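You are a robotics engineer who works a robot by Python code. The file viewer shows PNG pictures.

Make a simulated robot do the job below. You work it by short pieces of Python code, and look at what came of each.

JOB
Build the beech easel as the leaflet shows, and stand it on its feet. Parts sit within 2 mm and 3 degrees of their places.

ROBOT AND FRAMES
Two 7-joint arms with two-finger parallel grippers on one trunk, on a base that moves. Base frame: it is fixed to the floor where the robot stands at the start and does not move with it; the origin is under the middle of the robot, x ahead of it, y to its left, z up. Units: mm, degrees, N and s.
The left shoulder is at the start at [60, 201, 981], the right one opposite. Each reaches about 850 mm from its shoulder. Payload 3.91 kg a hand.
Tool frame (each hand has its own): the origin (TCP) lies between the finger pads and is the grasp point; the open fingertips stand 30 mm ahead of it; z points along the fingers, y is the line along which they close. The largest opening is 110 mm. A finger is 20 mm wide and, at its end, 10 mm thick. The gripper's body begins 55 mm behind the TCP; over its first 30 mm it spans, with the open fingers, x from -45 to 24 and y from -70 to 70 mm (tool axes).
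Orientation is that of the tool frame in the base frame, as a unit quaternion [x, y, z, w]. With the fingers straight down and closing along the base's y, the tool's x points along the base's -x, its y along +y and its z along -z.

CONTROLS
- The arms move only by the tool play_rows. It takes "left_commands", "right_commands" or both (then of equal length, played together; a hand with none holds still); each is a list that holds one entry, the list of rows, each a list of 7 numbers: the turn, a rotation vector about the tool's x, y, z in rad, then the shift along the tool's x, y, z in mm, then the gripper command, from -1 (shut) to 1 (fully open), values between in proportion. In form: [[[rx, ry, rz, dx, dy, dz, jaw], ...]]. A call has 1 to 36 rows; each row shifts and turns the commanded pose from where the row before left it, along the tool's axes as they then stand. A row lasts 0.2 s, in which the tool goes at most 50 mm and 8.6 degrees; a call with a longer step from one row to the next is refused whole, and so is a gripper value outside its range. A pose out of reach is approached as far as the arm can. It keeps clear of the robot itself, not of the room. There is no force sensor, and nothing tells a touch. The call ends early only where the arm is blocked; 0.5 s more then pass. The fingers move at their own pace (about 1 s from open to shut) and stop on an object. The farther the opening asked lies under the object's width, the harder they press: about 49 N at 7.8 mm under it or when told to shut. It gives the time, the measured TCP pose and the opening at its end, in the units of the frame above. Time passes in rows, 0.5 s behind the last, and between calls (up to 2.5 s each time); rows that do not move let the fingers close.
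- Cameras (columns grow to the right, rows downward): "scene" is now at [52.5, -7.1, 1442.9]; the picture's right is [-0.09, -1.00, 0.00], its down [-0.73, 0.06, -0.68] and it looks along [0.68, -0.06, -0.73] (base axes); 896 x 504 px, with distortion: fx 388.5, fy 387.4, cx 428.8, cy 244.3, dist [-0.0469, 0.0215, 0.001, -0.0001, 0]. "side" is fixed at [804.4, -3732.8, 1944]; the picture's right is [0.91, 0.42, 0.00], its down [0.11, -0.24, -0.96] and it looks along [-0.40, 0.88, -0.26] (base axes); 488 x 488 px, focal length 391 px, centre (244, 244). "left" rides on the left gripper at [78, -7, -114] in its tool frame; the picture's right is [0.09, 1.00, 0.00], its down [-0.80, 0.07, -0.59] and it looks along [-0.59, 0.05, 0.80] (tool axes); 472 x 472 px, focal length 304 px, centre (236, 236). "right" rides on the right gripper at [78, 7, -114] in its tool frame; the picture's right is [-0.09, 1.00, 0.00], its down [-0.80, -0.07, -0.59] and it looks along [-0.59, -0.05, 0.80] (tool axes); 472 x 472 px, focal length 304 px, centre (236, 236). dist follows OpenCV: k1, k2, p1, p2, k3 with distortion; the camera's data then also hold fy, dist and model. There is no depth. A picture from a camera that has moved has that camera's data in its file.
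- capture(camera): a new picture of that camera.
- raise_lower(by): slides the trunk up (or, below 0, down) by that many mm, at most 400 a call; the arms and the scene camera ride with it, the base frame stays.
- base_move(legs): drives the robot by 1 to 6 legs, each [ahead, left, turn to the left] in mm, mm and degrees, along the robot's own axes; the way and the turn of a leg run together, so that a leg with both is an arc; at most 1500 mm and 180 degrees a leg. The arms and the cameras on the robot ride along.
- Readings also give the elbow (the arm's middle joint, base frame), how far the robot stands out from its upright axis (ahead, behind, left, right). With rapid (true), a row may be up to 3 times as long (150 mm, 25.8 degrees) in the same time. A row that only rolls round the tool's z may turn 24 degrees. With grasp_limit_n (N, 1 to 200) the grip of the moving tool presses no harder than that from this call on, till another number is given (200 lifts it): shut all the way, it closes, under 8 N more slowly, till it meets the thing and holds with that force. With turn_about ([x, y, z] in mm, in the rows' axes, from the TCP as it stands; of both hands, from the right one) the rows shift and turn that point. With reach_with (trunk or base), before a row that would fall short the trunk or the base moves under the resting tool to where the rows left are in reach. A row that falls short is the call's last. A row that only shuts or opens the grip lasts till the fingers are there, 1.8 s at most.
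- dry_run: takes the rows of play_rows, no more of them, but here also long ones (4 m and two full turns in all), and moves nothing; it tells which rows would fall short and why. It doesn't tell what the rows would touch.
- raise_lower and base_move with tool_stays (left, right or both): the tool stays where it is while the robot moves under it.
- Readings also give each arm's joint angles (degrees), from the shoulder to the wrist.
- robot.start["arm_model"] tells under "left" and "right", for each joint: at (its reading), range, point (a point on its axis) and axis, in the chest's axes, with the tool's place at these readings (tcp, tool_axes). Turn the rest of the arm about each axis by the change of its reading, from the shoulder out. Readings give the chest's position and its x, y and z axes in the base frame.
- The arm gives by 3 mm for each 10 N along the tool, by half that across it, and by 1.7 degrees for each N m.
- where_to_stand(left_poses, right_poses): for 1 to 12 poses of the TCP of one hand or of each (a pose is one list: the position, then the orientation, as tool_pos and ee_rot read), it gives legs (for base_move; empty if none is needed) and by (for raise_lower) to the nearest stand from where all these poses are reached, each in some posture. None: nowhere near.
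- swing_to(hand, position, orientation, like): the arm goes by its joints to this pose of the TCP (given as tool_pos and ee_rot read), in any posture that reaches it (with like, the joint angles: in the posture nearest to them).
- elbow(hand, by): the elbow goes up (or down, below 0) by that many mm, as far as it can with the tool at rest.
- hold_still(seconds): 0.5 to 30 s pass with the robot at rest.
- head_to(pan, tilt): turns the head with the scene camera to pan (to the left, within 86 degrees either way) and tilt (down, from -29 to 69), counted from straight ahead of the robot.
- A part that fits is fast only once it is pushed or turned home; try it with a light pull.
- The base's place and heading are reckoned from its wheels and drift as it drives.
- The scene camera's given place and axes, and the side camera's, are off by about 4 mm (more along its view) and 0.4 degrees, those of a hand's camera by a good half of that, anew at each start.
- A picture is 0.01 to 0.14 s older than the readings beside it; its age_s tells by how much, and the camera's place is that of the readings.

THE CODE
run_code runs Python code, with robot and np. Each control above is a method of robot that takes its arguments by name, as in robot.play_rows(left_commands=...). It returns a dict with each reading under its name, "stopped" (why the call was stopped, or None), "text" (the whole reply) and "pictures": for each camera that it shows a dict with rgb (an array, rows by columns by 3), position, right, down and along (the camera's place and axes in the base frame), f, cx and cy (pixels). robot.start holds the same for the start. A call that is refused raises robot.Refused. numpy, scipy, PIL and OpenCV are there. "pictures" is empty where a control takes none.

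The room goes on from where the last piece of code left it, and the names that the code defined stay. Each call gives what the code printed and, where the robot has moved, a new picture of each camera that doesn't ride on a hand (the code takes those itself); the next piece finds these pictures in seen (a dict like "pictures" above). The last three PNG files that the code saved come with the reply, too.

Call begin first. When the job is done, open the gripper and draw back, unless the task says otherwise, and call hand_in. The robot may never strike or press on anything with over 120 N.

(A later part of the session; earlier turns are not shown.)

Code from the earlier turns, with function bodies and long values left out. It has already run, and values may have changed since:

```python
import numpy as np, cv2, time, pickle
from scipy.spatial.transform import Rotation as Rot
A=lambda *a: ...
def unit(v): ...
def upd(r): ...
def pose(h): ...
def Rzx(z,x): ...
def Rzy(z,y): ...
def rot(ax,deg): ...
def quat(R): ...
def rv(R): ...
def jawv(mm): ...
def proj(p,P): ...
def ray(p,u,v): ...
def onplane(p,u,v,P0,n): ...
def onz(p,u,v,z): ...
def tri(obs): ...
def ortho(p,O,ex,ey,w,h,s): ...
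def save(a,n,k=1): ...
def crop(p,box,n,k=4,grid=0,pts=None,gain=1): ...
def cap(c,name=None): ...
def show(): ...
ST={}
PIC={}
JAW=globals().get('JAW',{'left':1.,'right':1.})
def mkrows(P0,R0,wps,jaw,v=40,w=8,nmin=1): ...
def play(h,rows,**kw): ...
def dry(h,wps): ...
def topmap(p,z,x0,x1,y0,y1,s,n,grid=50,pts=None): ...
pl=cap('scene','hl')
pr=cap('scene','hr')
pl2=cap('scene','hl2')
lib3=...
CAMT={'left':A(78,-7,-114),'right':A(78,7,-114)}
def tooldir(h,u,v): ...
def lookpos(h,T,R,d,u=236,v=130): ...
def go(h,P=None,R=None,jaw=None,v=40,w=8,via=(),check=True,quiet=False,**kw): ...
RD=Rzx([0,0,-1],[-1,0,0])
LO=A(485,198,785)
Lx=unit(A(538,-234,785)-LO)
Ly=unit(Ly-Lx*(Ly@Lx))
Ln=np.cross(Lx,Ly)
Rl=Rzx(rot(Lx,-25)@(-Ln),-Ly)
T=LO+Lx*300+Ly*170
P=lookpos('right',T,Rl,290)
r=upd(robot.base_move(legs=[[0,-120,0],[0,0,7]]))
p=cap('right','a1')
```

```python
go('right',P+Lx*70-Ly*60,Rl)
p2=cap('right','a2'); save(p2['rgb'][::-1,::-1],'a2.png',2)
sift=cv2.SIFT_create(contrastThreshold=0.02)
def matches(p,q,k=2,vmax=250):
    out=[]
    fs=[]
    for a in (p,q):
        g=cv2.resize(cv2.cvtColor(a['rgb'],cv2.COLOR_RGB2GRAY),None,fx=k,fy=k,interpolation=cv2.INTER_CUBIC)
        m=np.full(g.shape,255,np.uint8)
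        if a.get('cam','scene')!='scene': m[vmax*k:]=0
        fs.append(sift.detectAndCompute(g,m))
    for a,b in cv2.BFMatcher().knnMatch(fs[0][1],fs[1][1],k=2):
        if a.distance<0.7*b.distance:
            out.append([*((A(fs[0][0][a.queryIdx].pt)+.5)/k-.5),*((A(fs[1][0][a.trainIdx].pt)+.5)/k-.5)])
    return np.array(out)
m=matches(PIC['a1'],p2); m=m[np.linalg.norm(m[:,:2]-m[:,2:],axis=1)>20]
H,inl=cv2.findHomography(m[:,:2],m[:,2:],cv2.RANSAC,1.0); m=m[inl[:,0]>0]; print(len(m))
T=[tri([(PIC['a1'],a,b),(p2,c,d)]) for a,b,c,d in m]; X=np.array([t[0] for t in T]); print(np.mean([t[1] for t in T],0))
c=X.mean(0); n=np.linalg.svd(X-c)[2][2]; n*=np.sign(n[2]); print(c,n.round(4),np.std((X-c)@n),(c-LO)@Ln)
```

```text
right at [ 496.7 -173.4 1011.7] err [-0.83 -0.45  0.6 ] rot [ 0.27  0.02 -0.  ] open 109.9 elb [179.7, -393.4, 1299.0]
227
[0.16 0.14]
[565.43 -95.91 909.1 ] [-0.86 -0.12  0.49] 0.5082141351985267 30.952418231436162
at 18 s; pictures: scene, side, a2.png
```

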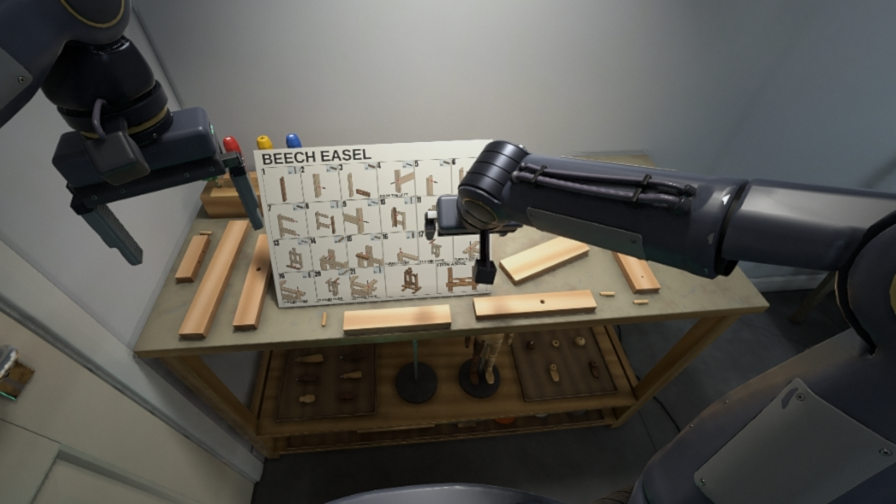

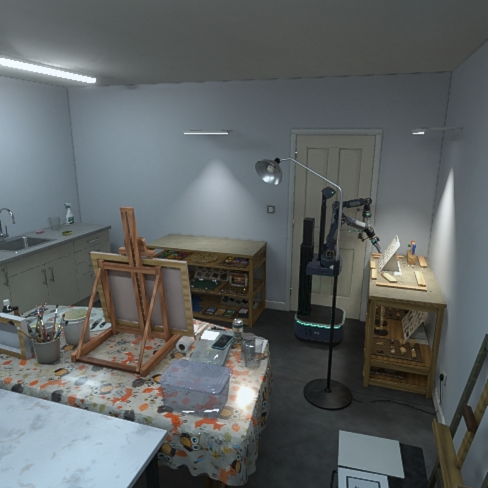

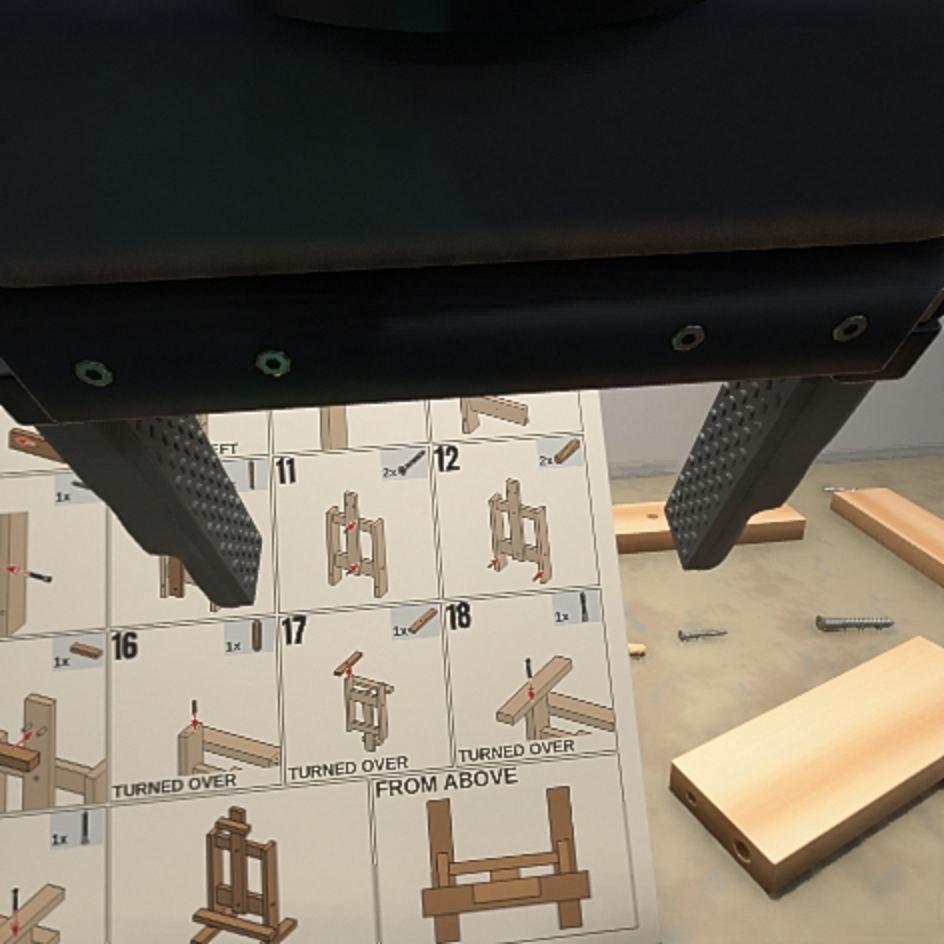

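```python
np.set_printoptions(precision=3)
S=seen['scene']; PIC['s2']=S
Ln=n; Lx=unit(np.cross([0,0,1],Ln)); Ly=np.cross(Ln,Lx)
LO=onplane(S,278,306,c,Ln); print(Lx,Ly,Ln,LO)
for uv in [(254,150),(492,293)]:
    q=onplane(S,*uv,c,Ln); print(q,(q-LO)@Lx,(q-LO)@Ly)
for p in (PIC['a1'],PIC['a2']): pass
a=ortho(S,LO+Ly*310-Lx*10,Lx,-Ly,440,320,2); b=ortho(PIC['a2'],LO+Ly*310-Lx*10,Lx,-Ly,440,320,2)
crop(np.hstack([a,b]),(0,0,1760,640),'o.png',1,100);
```

```text
[ 0.132 -0.991  0.   ] [0.489 0.065 0.87 ] [-0.862 -0.115  0.493] [468.72  190.204 806.688]
[ 615.879  203.35  1067.168] 6.427163081430486 299.3946682369462
[ 521.2   -232.073  799.959] 425.5091367473956 -7.735130075610321
at 18 s; pictures: o.png
```

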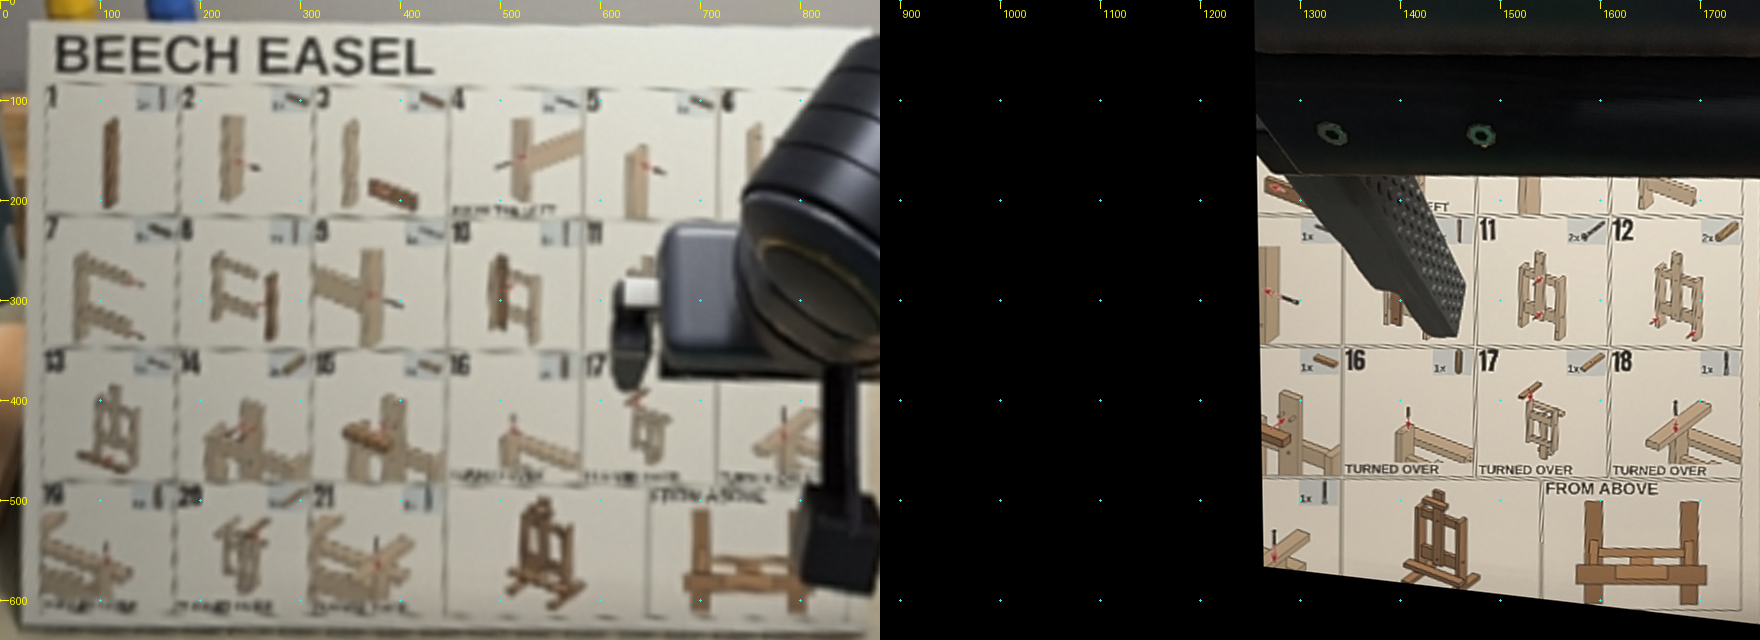

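```python
TIPS=np.array([[a,b,30] for a in(-10,10) for b in(-66,66)],float)
def leafpose(h,x,y,tilt,clear=20,v=75):
    R=Rzx(rot(Lx,-tilt)@(-Ln),-Ly); T=LO+Lx*x+Ly*y
    for d in range(120,300):
        P=lookpos(h,T,R,d,236,v)
        if ((P+TIPS@R.T-LO)@Ln).min()>=clear: break
    return P,R,d
def cell(p,x,y,w=76,h=76,s=8): return ortho(p,LO+Lx*(x-w/2)+Ly*(y+h/2),Lx,-Ly,w,h,s)
CELL={}
def scan(h,lst):
    for key,x,y,tilt in lst:
        P,R,d=leafpose(h,x,y,tilt)
        camz=(P+R@CAMT[h])[2]; assert camz>875,(key,camz)
        go(h,P,R,quiet=True,v=30)
        p=cap(h,'leaf%s'%key); CELL[key]=cell(p,x,y,w=76 if isinstance(key,int) else 104); print(key,d,round(camz),ST[h+'_elbow'])
cx=lambda i:43+67*i; cy=lambda j:233-66*j
scan('right',[(12,cx(5),cy(1),5),(6,cx(5),cy(0),5),(5,cx(4),cy(0),5),(4,cx(3),cy(0),5),(10,cx(3),cy(1),5),(11,cx(4),cy(1),5)])
save(np.vstack([np.hstack([CELL[k] for k in (4,5,6)]),np.hstack([CELL[k] for k in (10,11,12)])]),'c.png')
```

```text
12 172 1027 [205.5, -379.0, 1292.4]
6 172 1085 [208.3, -376.1, 1289.9]
5 172 1085 [225.7, -344.8, 1284.8]
4 172 1085 [244.2, -304.4, 1281.2]
10 172 1027 [238.7, -299.0, 1278.5]
11 172 1027 [221.8, -340.4, 1290.7]
at 25 s; pictures: scene, side, c.png
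```

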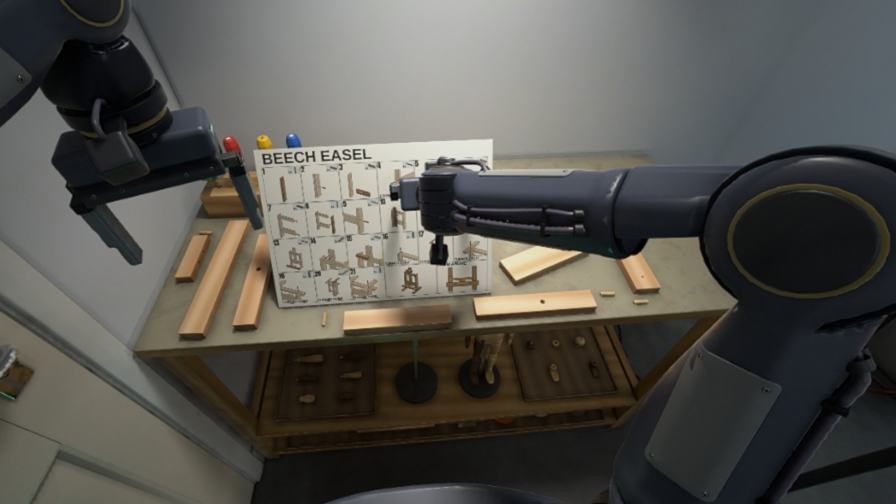

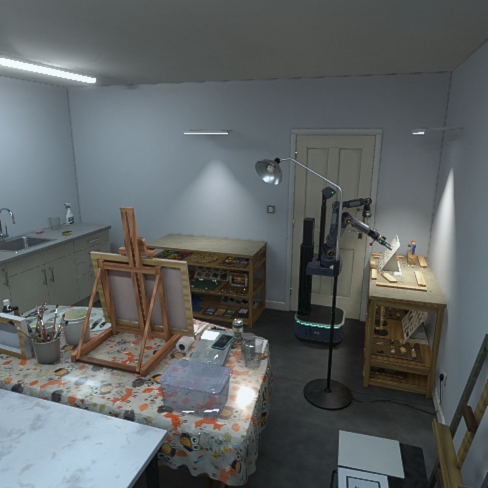

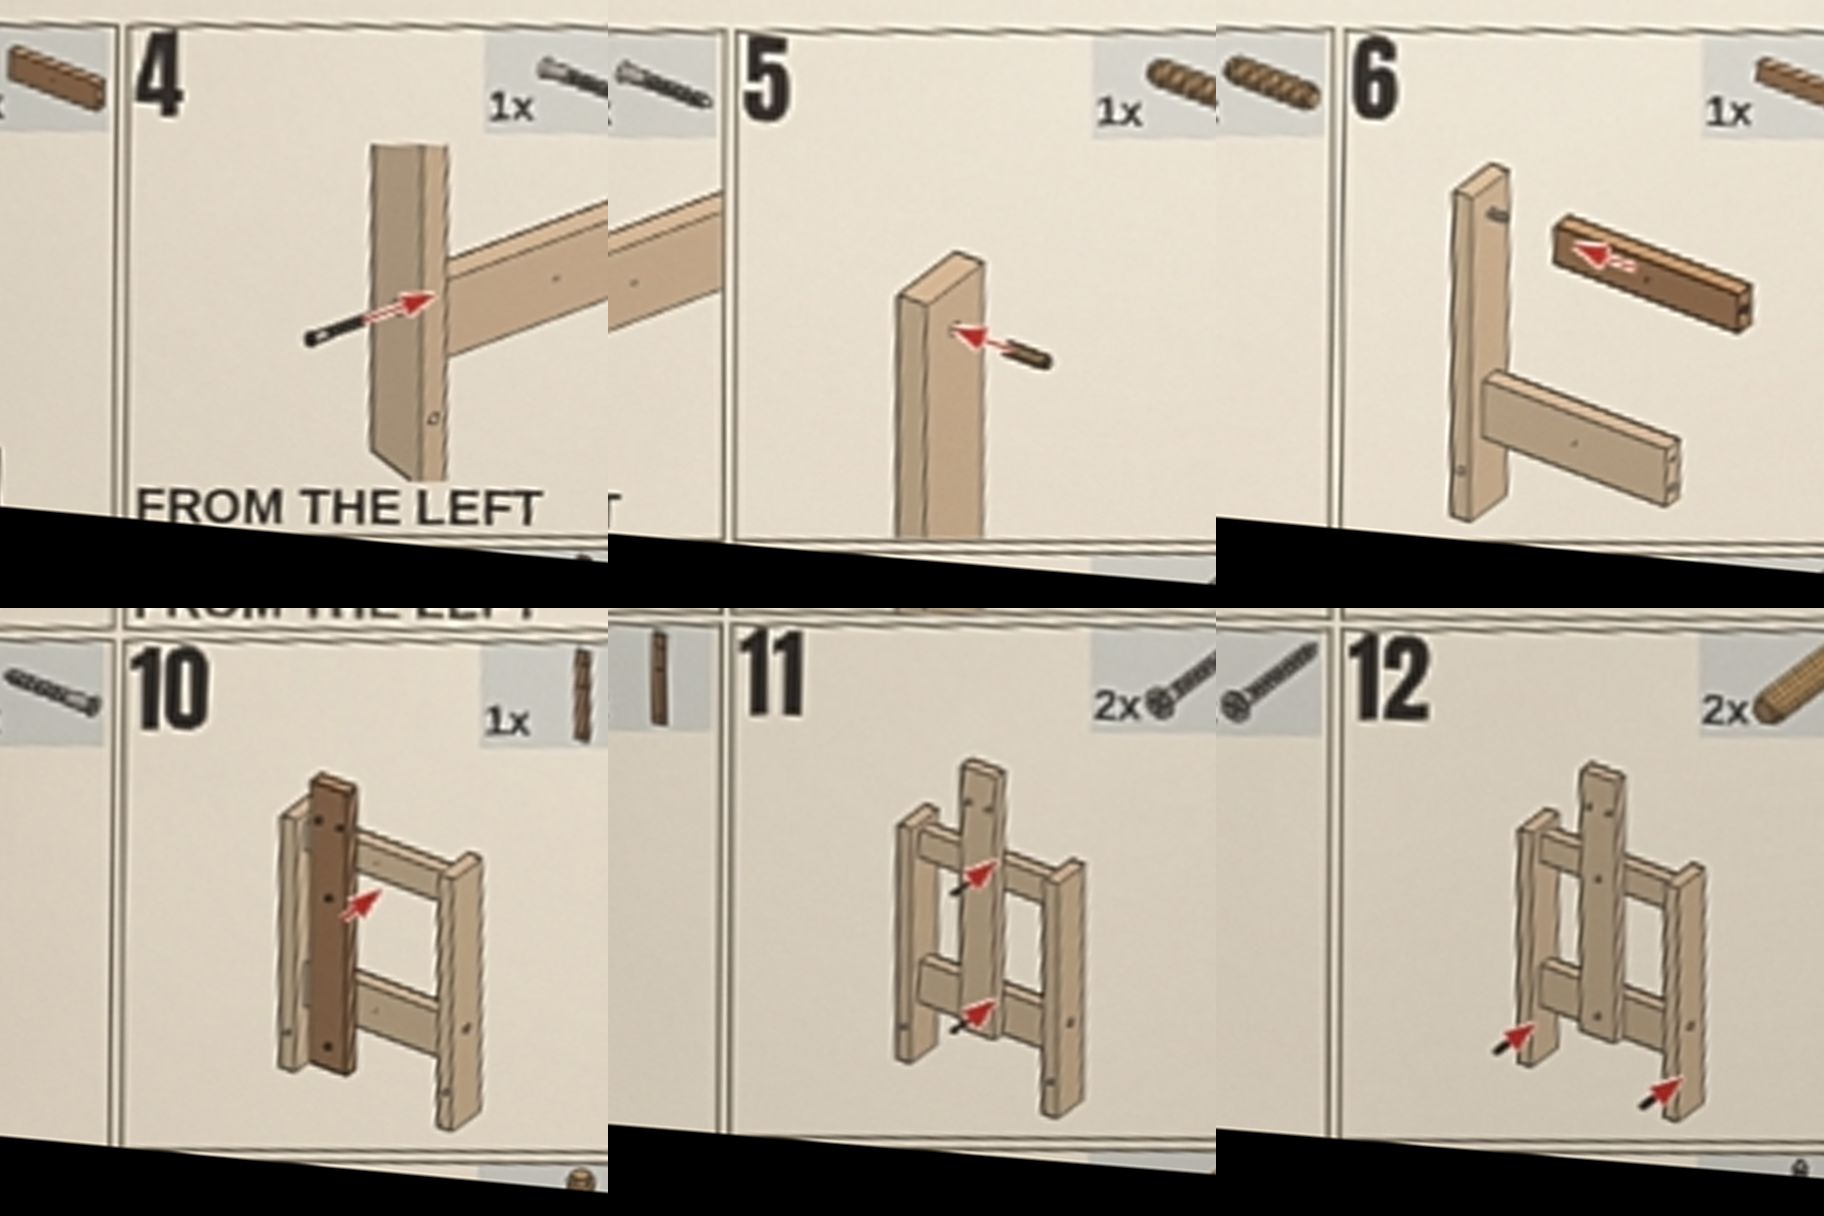

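```python
cx=lambda i:53+67*i; cy=lambda j:234-66*j
def leafpose(h,x,y,tilt,clear=20,v=90):
    R=Rzx(rot(Lx,-tilt)@(-Ln),-Ly); T=LO+Lx*x+Ly*y
    for d in range(120,300):
        P=lookpos(h,T,R,d,236,v)
        if ((P+TIPS@R.T-LO)@Ln).min()>=clear: break
    return P,R,d
scan('right',[(16,cx(3),cy(2),8),(17,cx(4),cy(2),8),(18,cx(5),cy(2),8),('above',370,cy(3),15),('fin',270,cy(3),15)])
save(np.hstack([CELL[k] for k in (16,17,18)]),'c.png'); save(np.hstack([CELL[k] for k in ('fin','above')]),'c2.png')
go('right',[420,-420,1150],RD,via=[(pose('right')[0]+[-40,0,100],pose('right')[1])])
P,R,d=leafpose('left',cx(0),cy(0),5); go('left',P+Ln*60,R)
scan('left',[(1,cx(0),cy(0),5),(2,cx(1),cy(0),5),(3,cx(2),cy(0),5),(9,cx(2),cy(1),5),(8,cx(1),cy(1),5),(7,cx(0),cy(1),5)])
save(np.vstack([np.hstack([CELL[k] for k in (1,2,3)]),np.hstack([CELL[k] for k in (7,8,9)])]),'c3.png')
```

```text
16 176 974 [244.2, -298.5, 1277.5]
17 176 974 [226.1, -341.8, 1287.0]
18 176 974 [206.9, -370.8, 1289.4]
above 183 939 [226.7, -360.6, 1285.9]
fin 183 939 [251.3, -300.3, 1274.6]
right at [ 422.9 -419.1 1149.6] err [ 2.9  0.9 -0.4] rot [0.115 0.115 0.   ] open 109.9 elb [115.4, -427.3, 1296.4]
left at [ 516.8  146.8 1109. ] err [-0.896 -0.672  0.021] rot [-0.114  0.166 -0.009] open 110.1 elb [49.8, 193.8, 1300.6]
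1 173 1080 [108.4, 182.7, 1296.4]
2 173 1080 [128.3, 156.7, 1294.6]
3 173 1080 [151.6, 128.0, 1296.9]
9 173 1022 [143.6, 117.1, 1299.1]
8 173 1022 [122.4, 149.0, 1299.9]
7 173 1022 [103.4, 167.6, 1300.0]
at 44 s; pictures: scene, side, c.png, c2.png, c3.png
```

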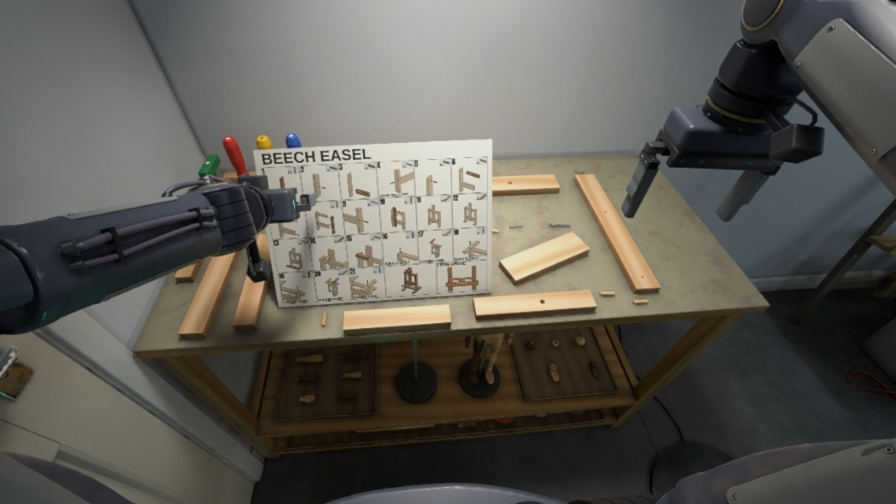

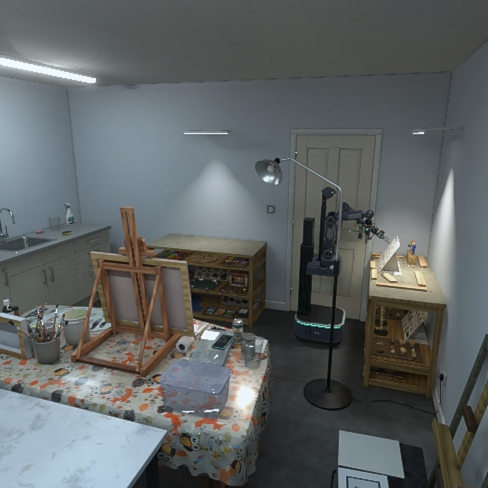

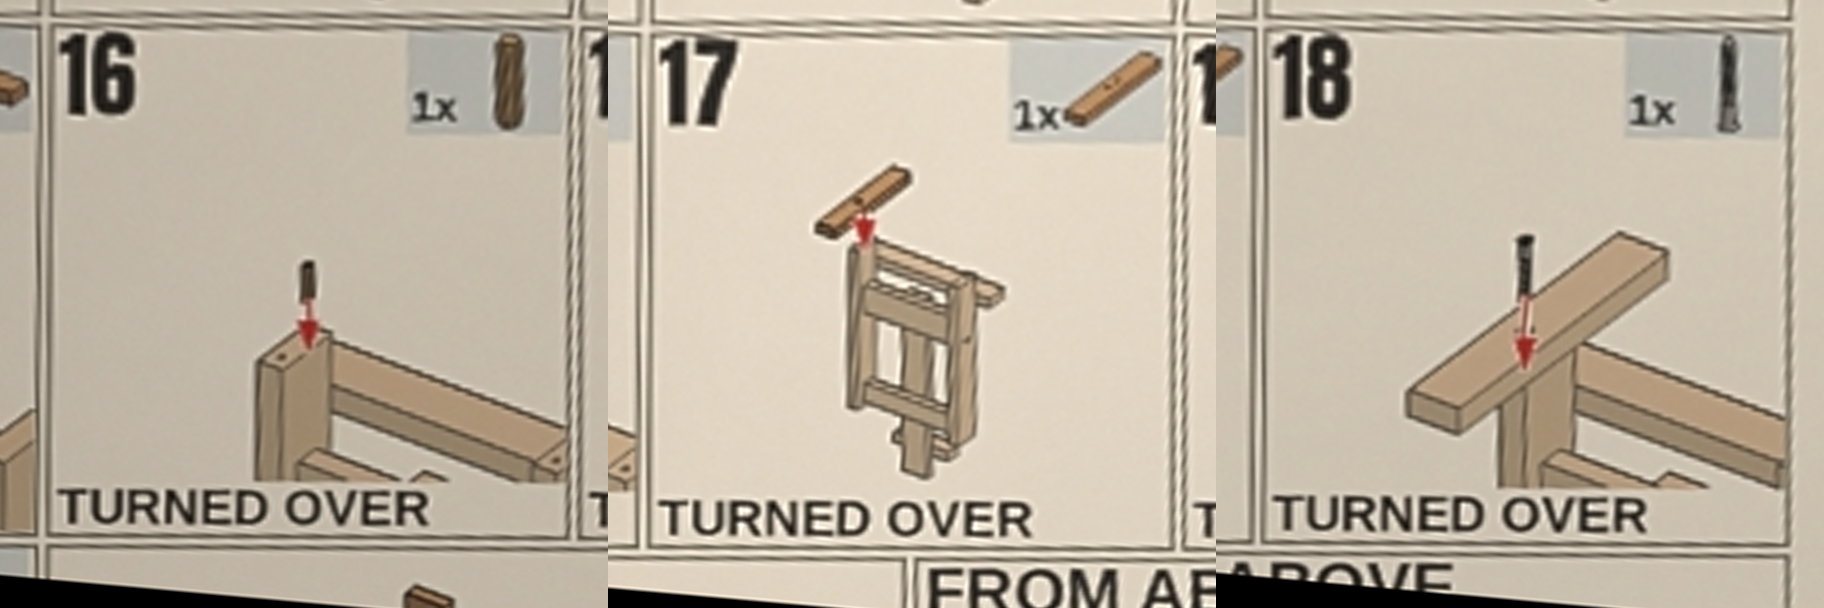

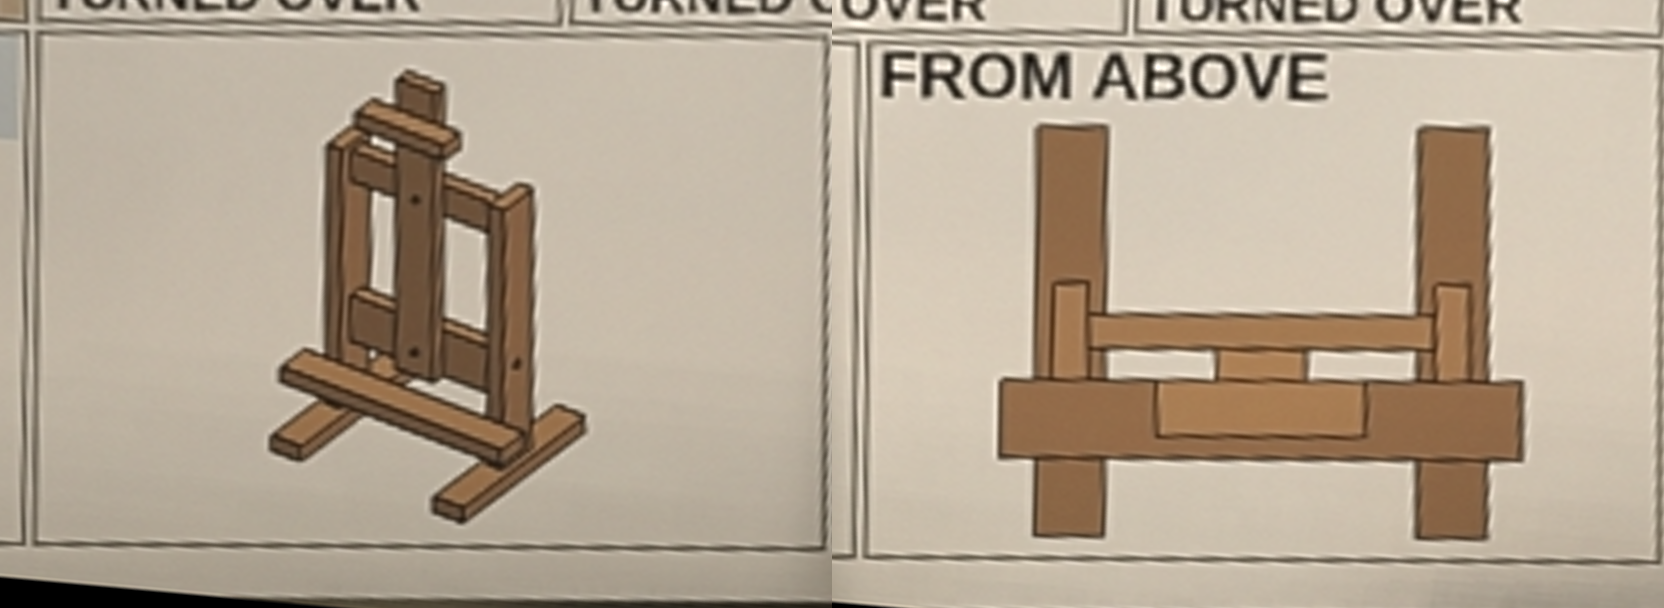

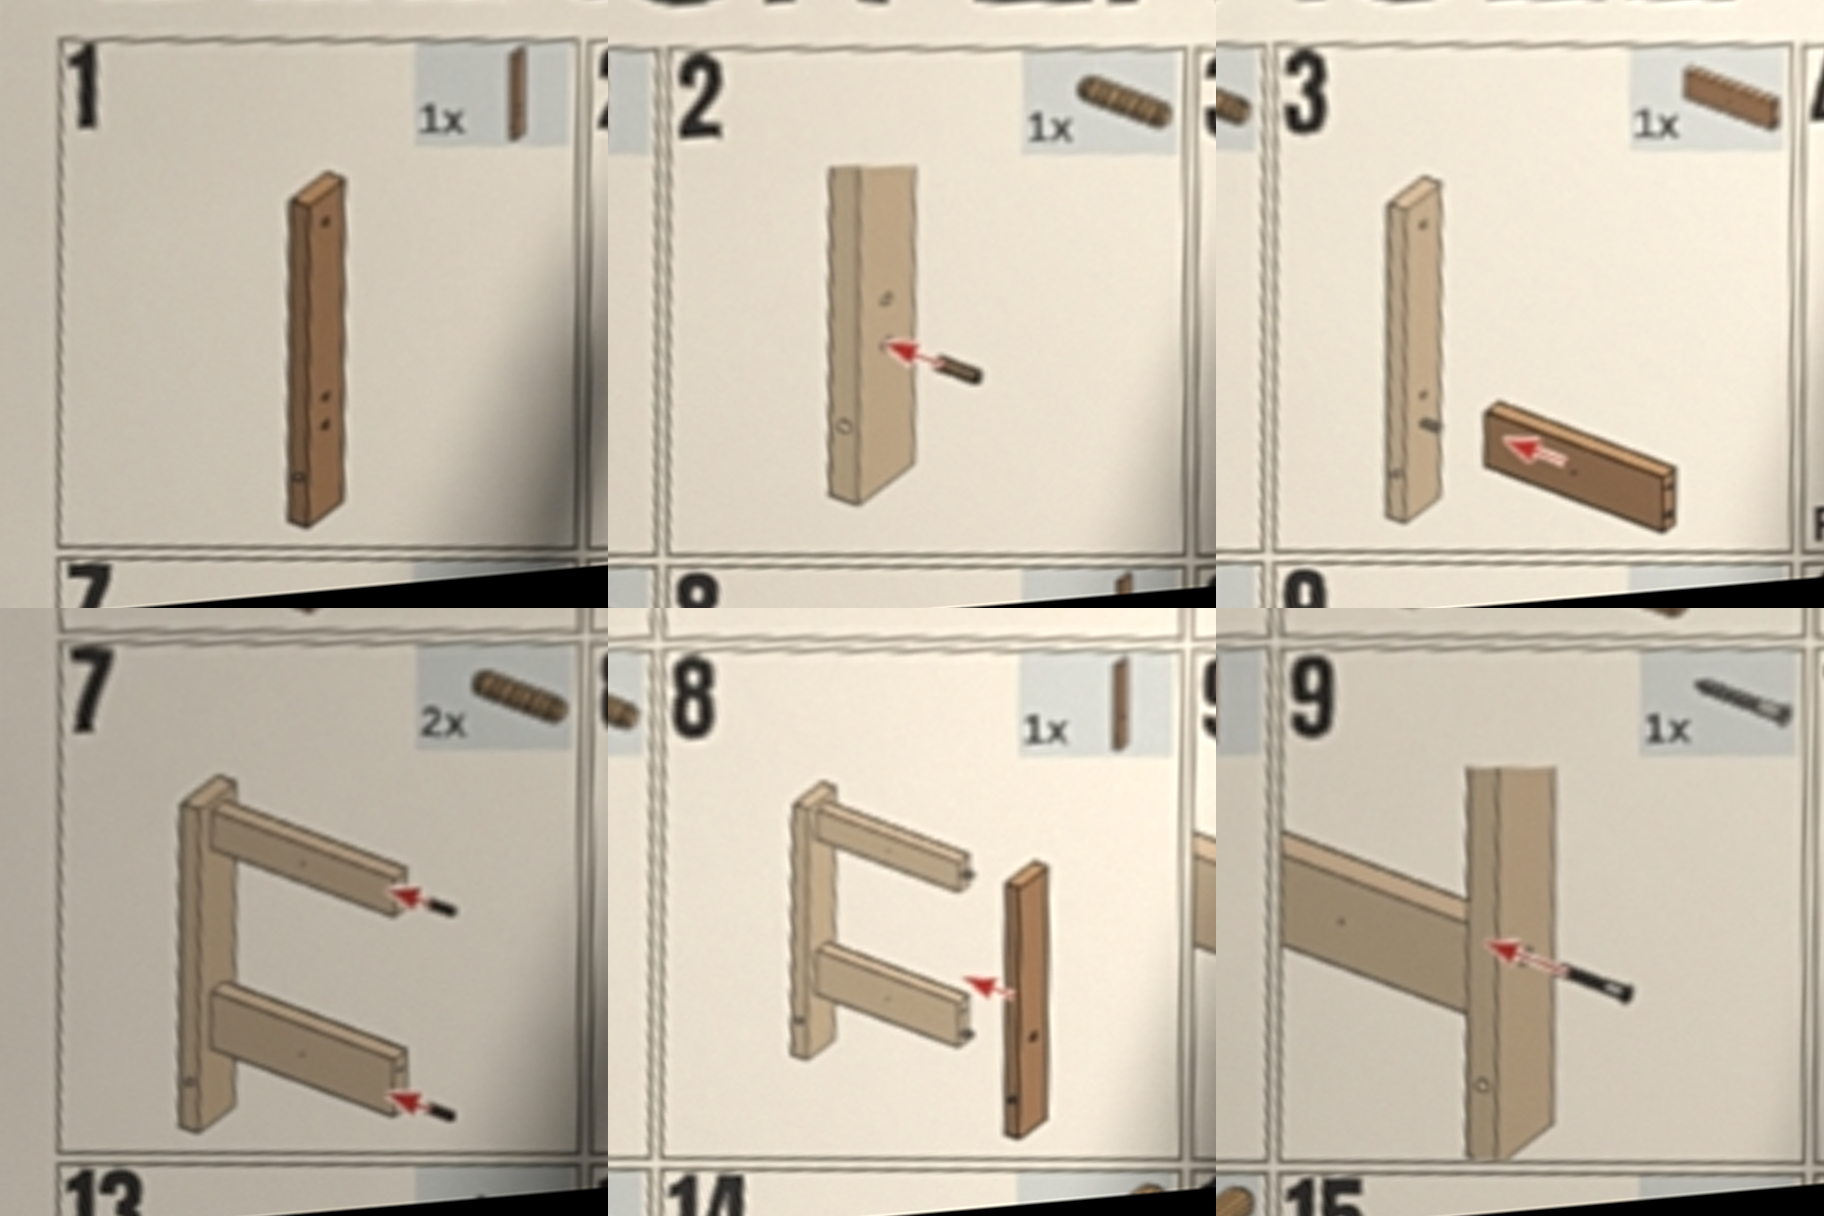

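```python
scan('left',[(13,cx(0),cy(2),8),(14,cx(1),cy(2),8),(15,cx(2),cy(2),8),(21,cx(2),cy(3),15),(20,cx(1),cy(3),15),(19,cx(0),cy(3),15)])
save(np.vstack([np.hstack([CELL[k] for k in (13,14,15)]),np.hstack([CELL[k] for k in (19,20,21)])]),'c3.png')
P,R=pose('left'); go('left',P+[-20,0,120],R)
pickle.dump(CELL,open('cells.pkl','wb'))
```

```text
13 176 974 [114.8, 178.8, 1296.4]
14 176 974 [136.6, 145.0, 1296.8]
15 176 974 [157.3, 114.8, 1294.9]
21 183 940 [174.6, 108.5, 1290.1]
20 183 940 [150.2, 140.9, 1290.6]
19 183 940 [128.9, 173.0, 1293.0]
left at [ 456.6  142.4 1035.4] err [ 0.3  1.  -0.4] rot [ 0.044  0.003 -0.105] open 110.1 elb [33.1, 196.1, 1300.0]
at 52 s; pictures: scene, side, c3.png
```

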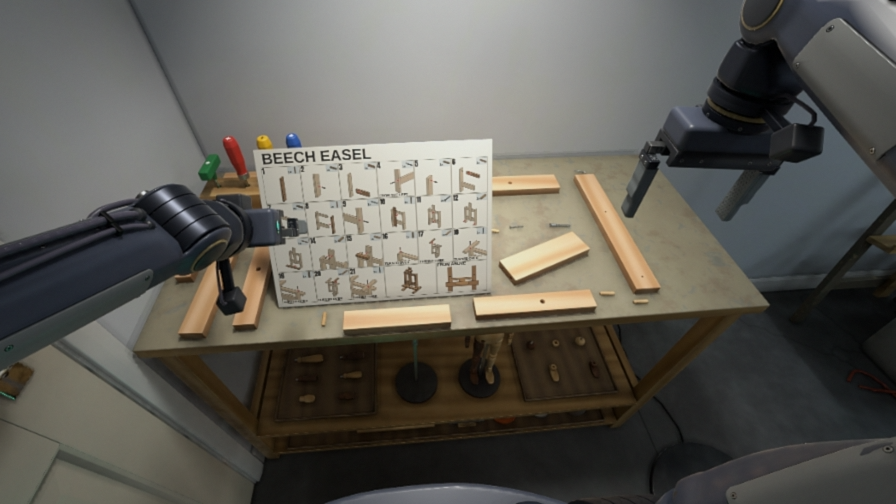

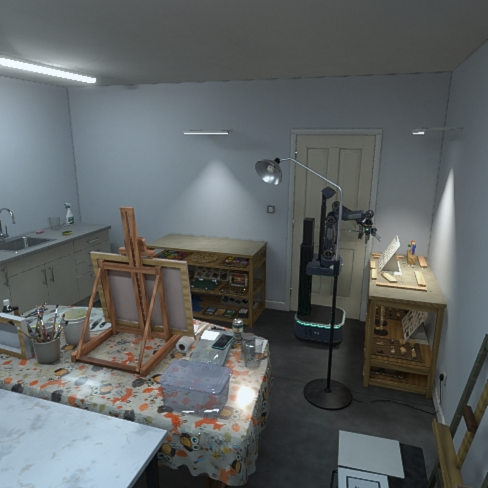

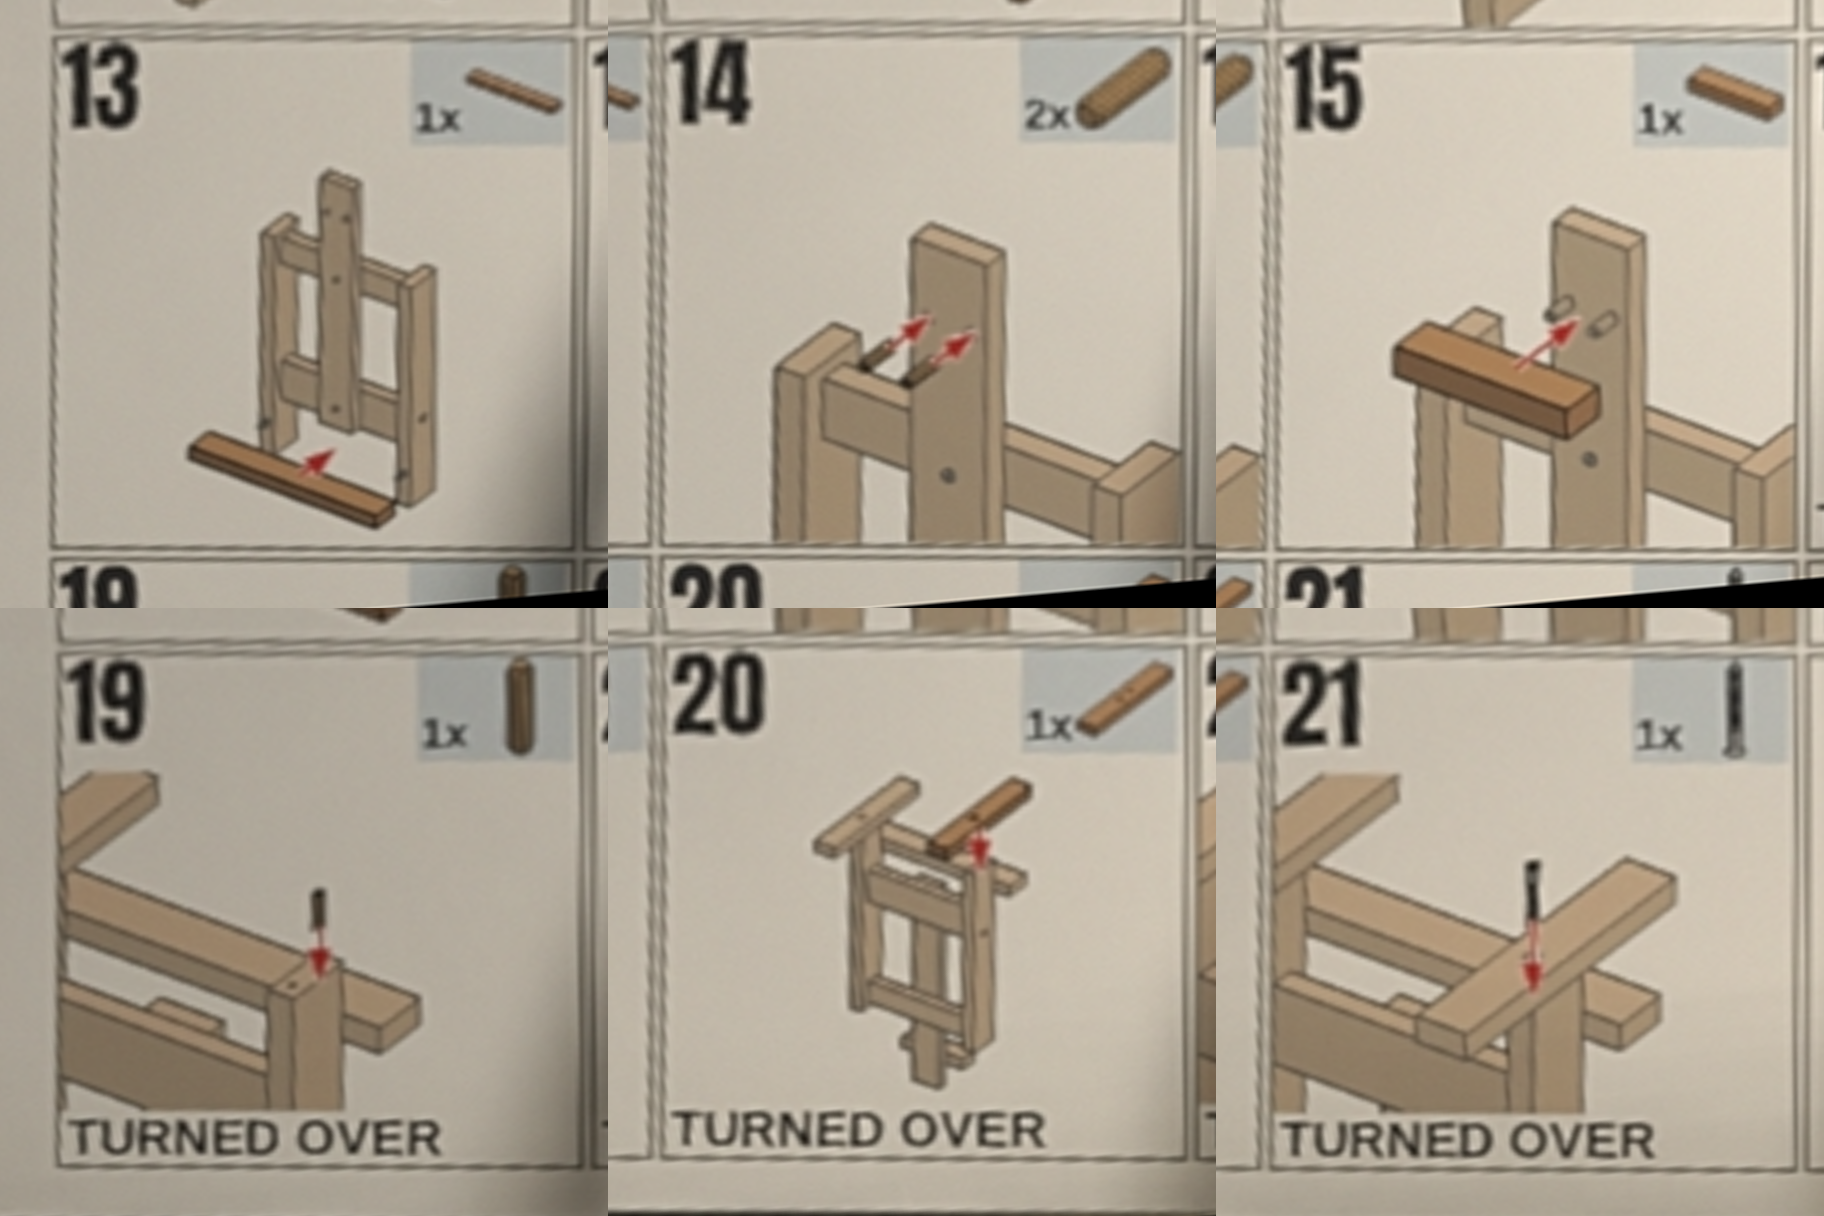

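```python
lib4=r'''
WB=globals().get('WB',{'R':rot([0,0,1],-7.2),'t':np.zeros(3)})
def toW(P): return WB['R']@A(P)+WB['t']
def toB(P): return WB['R'].T@(A(P)-WB['t'])
def pose(h): return toW(ST[h+'_tool_pos']), WB['R']@Rot.from_quat(ST[h+'_ee_rot']).as_matrix()
def camW(p):
    p=dict(p); p['position']=toW(p['position'])
    for k in('right','down','along'): p[k]=WB['R']@p[k]
    return p
MOUNT=globals().get('MOUNT',{})
def setcam(p):
    c=p['cam']
    if c in MOUNT:
        P,R=p[c+'_pose']; t,M,f=MOUNT[c]
        p['position']=P+R@t; C=R@M; p['right'],p['down'],p['along']=C[:,0],C[:,1],C[:,2]; p['f']=f
    return p
def cap(c,name=None):
    r=upd(robot.capture(camera=c)); p=camW(r['pictures'][c]); p['cam']=c
    for h in('left','right'):
        p[h+'_pose']=pose(h); p[h+'_open']=ST[h+'_opening']
    p['st']=dict(ST); p['raw']={k:p[k].copy() for k in('position','right','down','along')}
    setcam(p)
    if name: PIC[name]=p
    return p
def elb(h): return toW(ST[h+'_elbow']).round()
def base(): b=ST['robot x, y, heading']; return toW([b[0],b[1],0])[:2].round(1), round(b[2]+rv(WB['R'])[2],2), ST['chest position'][2]
def go(h,P=None,R=None,jaw=None,v=40,w=8,via=(),check=True,quiet=False,**kw):
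    P0,R0=pose(h)
    P=P0 if P is None else A(P); R=R0 if R is None else R
    if jaw is not None: JAW[h]=jawv(jaw)
    wps=[(A(a),R if b is None else b) for a,b in via]+[(P,R)]
    if check:
        d=dry(h,wps)
        if 'every row is in reach' not in d['text']: raise RuntimeError(d['text'])
    r=play(h,mkrows(P0,R0,wps,JAW[h],v,w),**kw)
    P1,R1=pose(h)
    if not quiet or np.linalg.norm(P1-P)>4: print(h,'at',P1.round(1),'err',(P1-P).round(1),'rot',rv(R1@R.T).round(1),'open',ST[h+'_opening'],'elb',elb(h))
    if r['stopped']: raise RuntimeError('stopped: '+str(r['stopped']))
    return r
def Rdown(yaw=0,pitch=0): return rot([0,0,1],yaw)@rot([0,1,0],-pitch)@RD
'''
open('lib4.py','w').write(lib4); exec(lib4)
for k,p in list(PIC.items()):
    if k in('0left','0right'): continue
    q=camW(p)
    for h in('left','right'):
        if h+'_pose' in q: q[h+'_pose']=(toW(q[h+'_pose'][0]),WB['R']@q[h+'_pose'][1])
    PIC[k]=q
LO=toW(LO); Lx,Ly,Ln=[WB['R']@v for v in (Lx,Ly,Ln)]
print(LO,Lx,Ly,Ln,base())
r=upd(robot.raise_lower(by=150))
go('left',[480,130,1200],Rdown(0,0))
go('right',[480,-420,1200],Rdown(0,0))
for h in('left','right'):
    p=cap(h,'sv0'+h); save(p['rgb'][::-1,::-1][190:],h+'.png',2.5)
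show()
```

```text
[488.863 129.958 806.688] [ 0.007 -1.     0.   ] [0.493 0.003 0.87 ] [-0.87  -0.006  0.493] (array([ -15.5, -119.3]), np.float64(0.1), 981.2)
left at [ 479.5  129.8 1199.8] err [-0.5 -0.2 -0.2] rot [-0.3  0.  -0.2] open 110.1 elb [ 167.  151. 1437.]
right at [ 480.6 -420.6 1200. ] err [ 0.6 -0.6  0. ] rot [ 0.1  0.2 -0.1] open 109.9 elb [ 169. -425. 1428.]
left [ 479.751  129.795 1201.1  ] z [ 0.002 -0.004 -1.   ] x [-1.     0.002 -0.002] open 110.1 q [-18.6, 22.2, -17.9, 75.3, -13.2, 84.1, 3.3]
right [ 480.568 -420.648 1200.   ] z [-0.004  0.002 -1.   ] x [-1.     0.002  0.004] open 109.9 q [-1.4, 21.4, -1.8, 72.7, -19.4, 86.2, 1.0]
at 57 s; pictures: scene, side, left.png, right.png
```

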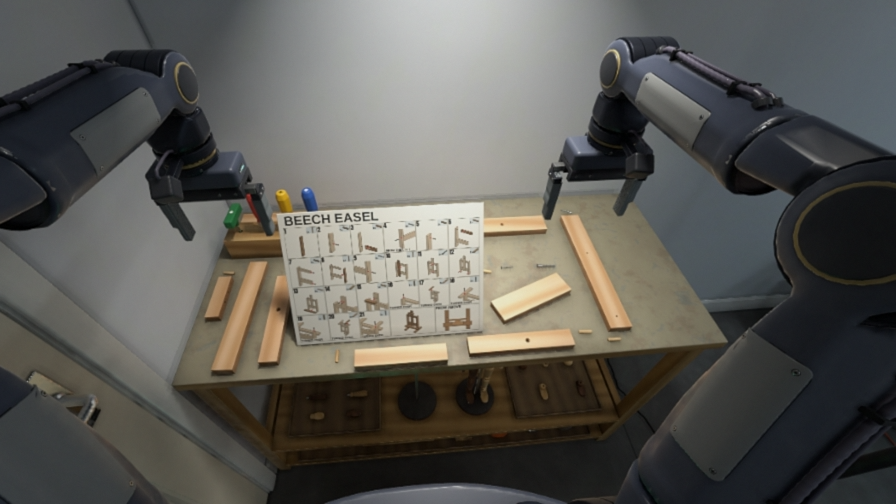

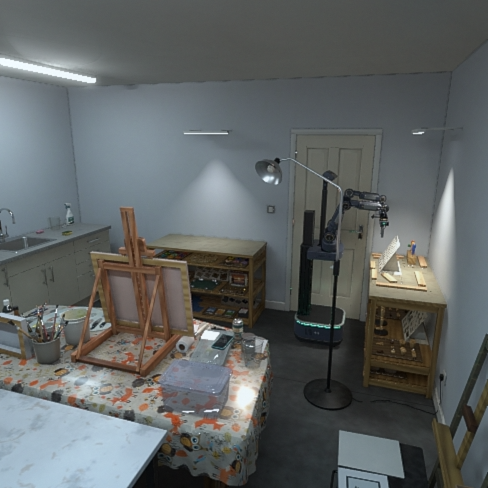

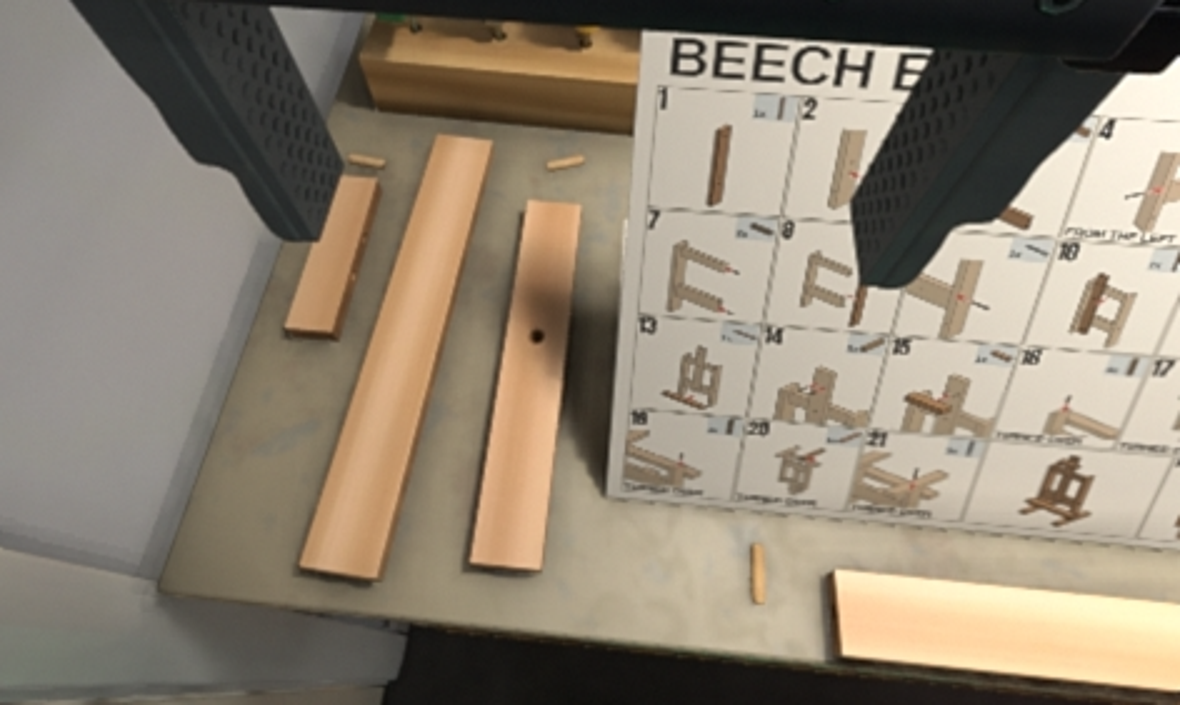

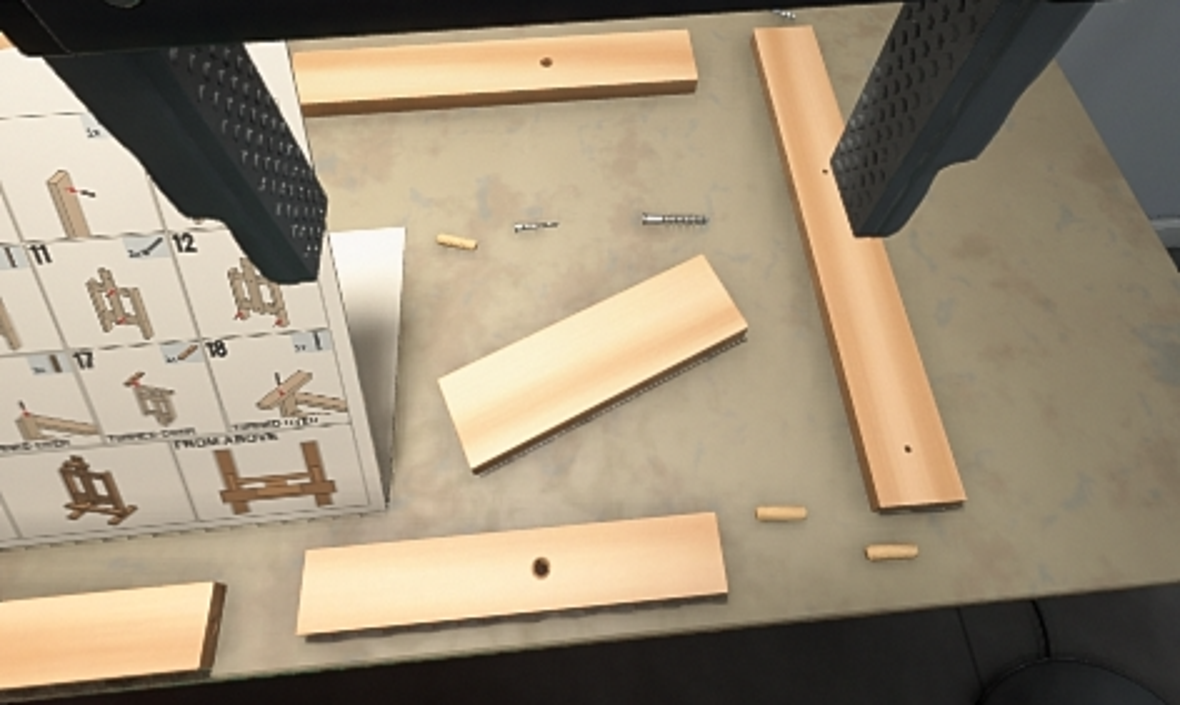

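```python
def Rpr(yaw=0,pitch=0,roll=0): return Rdown(yaw,pitch)@rot([0,0,1],roll)
def goroll(h,P,yaw,pitch,roll,**kw):
    # passes through half roll so the wrist turns the intended way
    P0,R0=pose(h); return go(h,P,Rpr(yaw,pitch,roll),via=[((P0+A(P))/2,Rpr(yaw/2,pitch/2,roll/2))],**kw)
goroll('left',[720,130,1170],0,35,160)
goroll('right',[720,-300,1170],0,35,-160)
for h in('left','right'):
    p=cap(h,'sv1'+h); save(p['rgb'][:290],h+'.png',3)
show()
```

```text
left at [ 718.8  130.6 1170.8] err [-1.2  0.6  0.8] rot [-0.1  0.2  0.1] open 110.1 elb [ 290.  172. 1345.]
right at [ 718.1 -301.1 1168.9] err [-1.9 -1.1 -1.1] rot [-0.   0.3  0. ] open 109.9 elb [ 302. -393. 1337.]
left [ 719.697  130.225 1168.2  ] z [ 0.571 -0.001 -0.821] x [0.771 0.344 0.536] open 110.1 q [2.7, 46.0, 12.3, 48.5, -34.1, 53.9, -150.6]
right [ 718.127 -301.079 1168.9  ] z [ 0.57  -0.    -0.822] x [ 0.772 -0.341  0.536] open 109.9 q [-0.6, 49.4, 21.8, 48.5, -47.6, 57.3, -138.9]
at 68 s; pictures: scene, side, left.png, right.png
```

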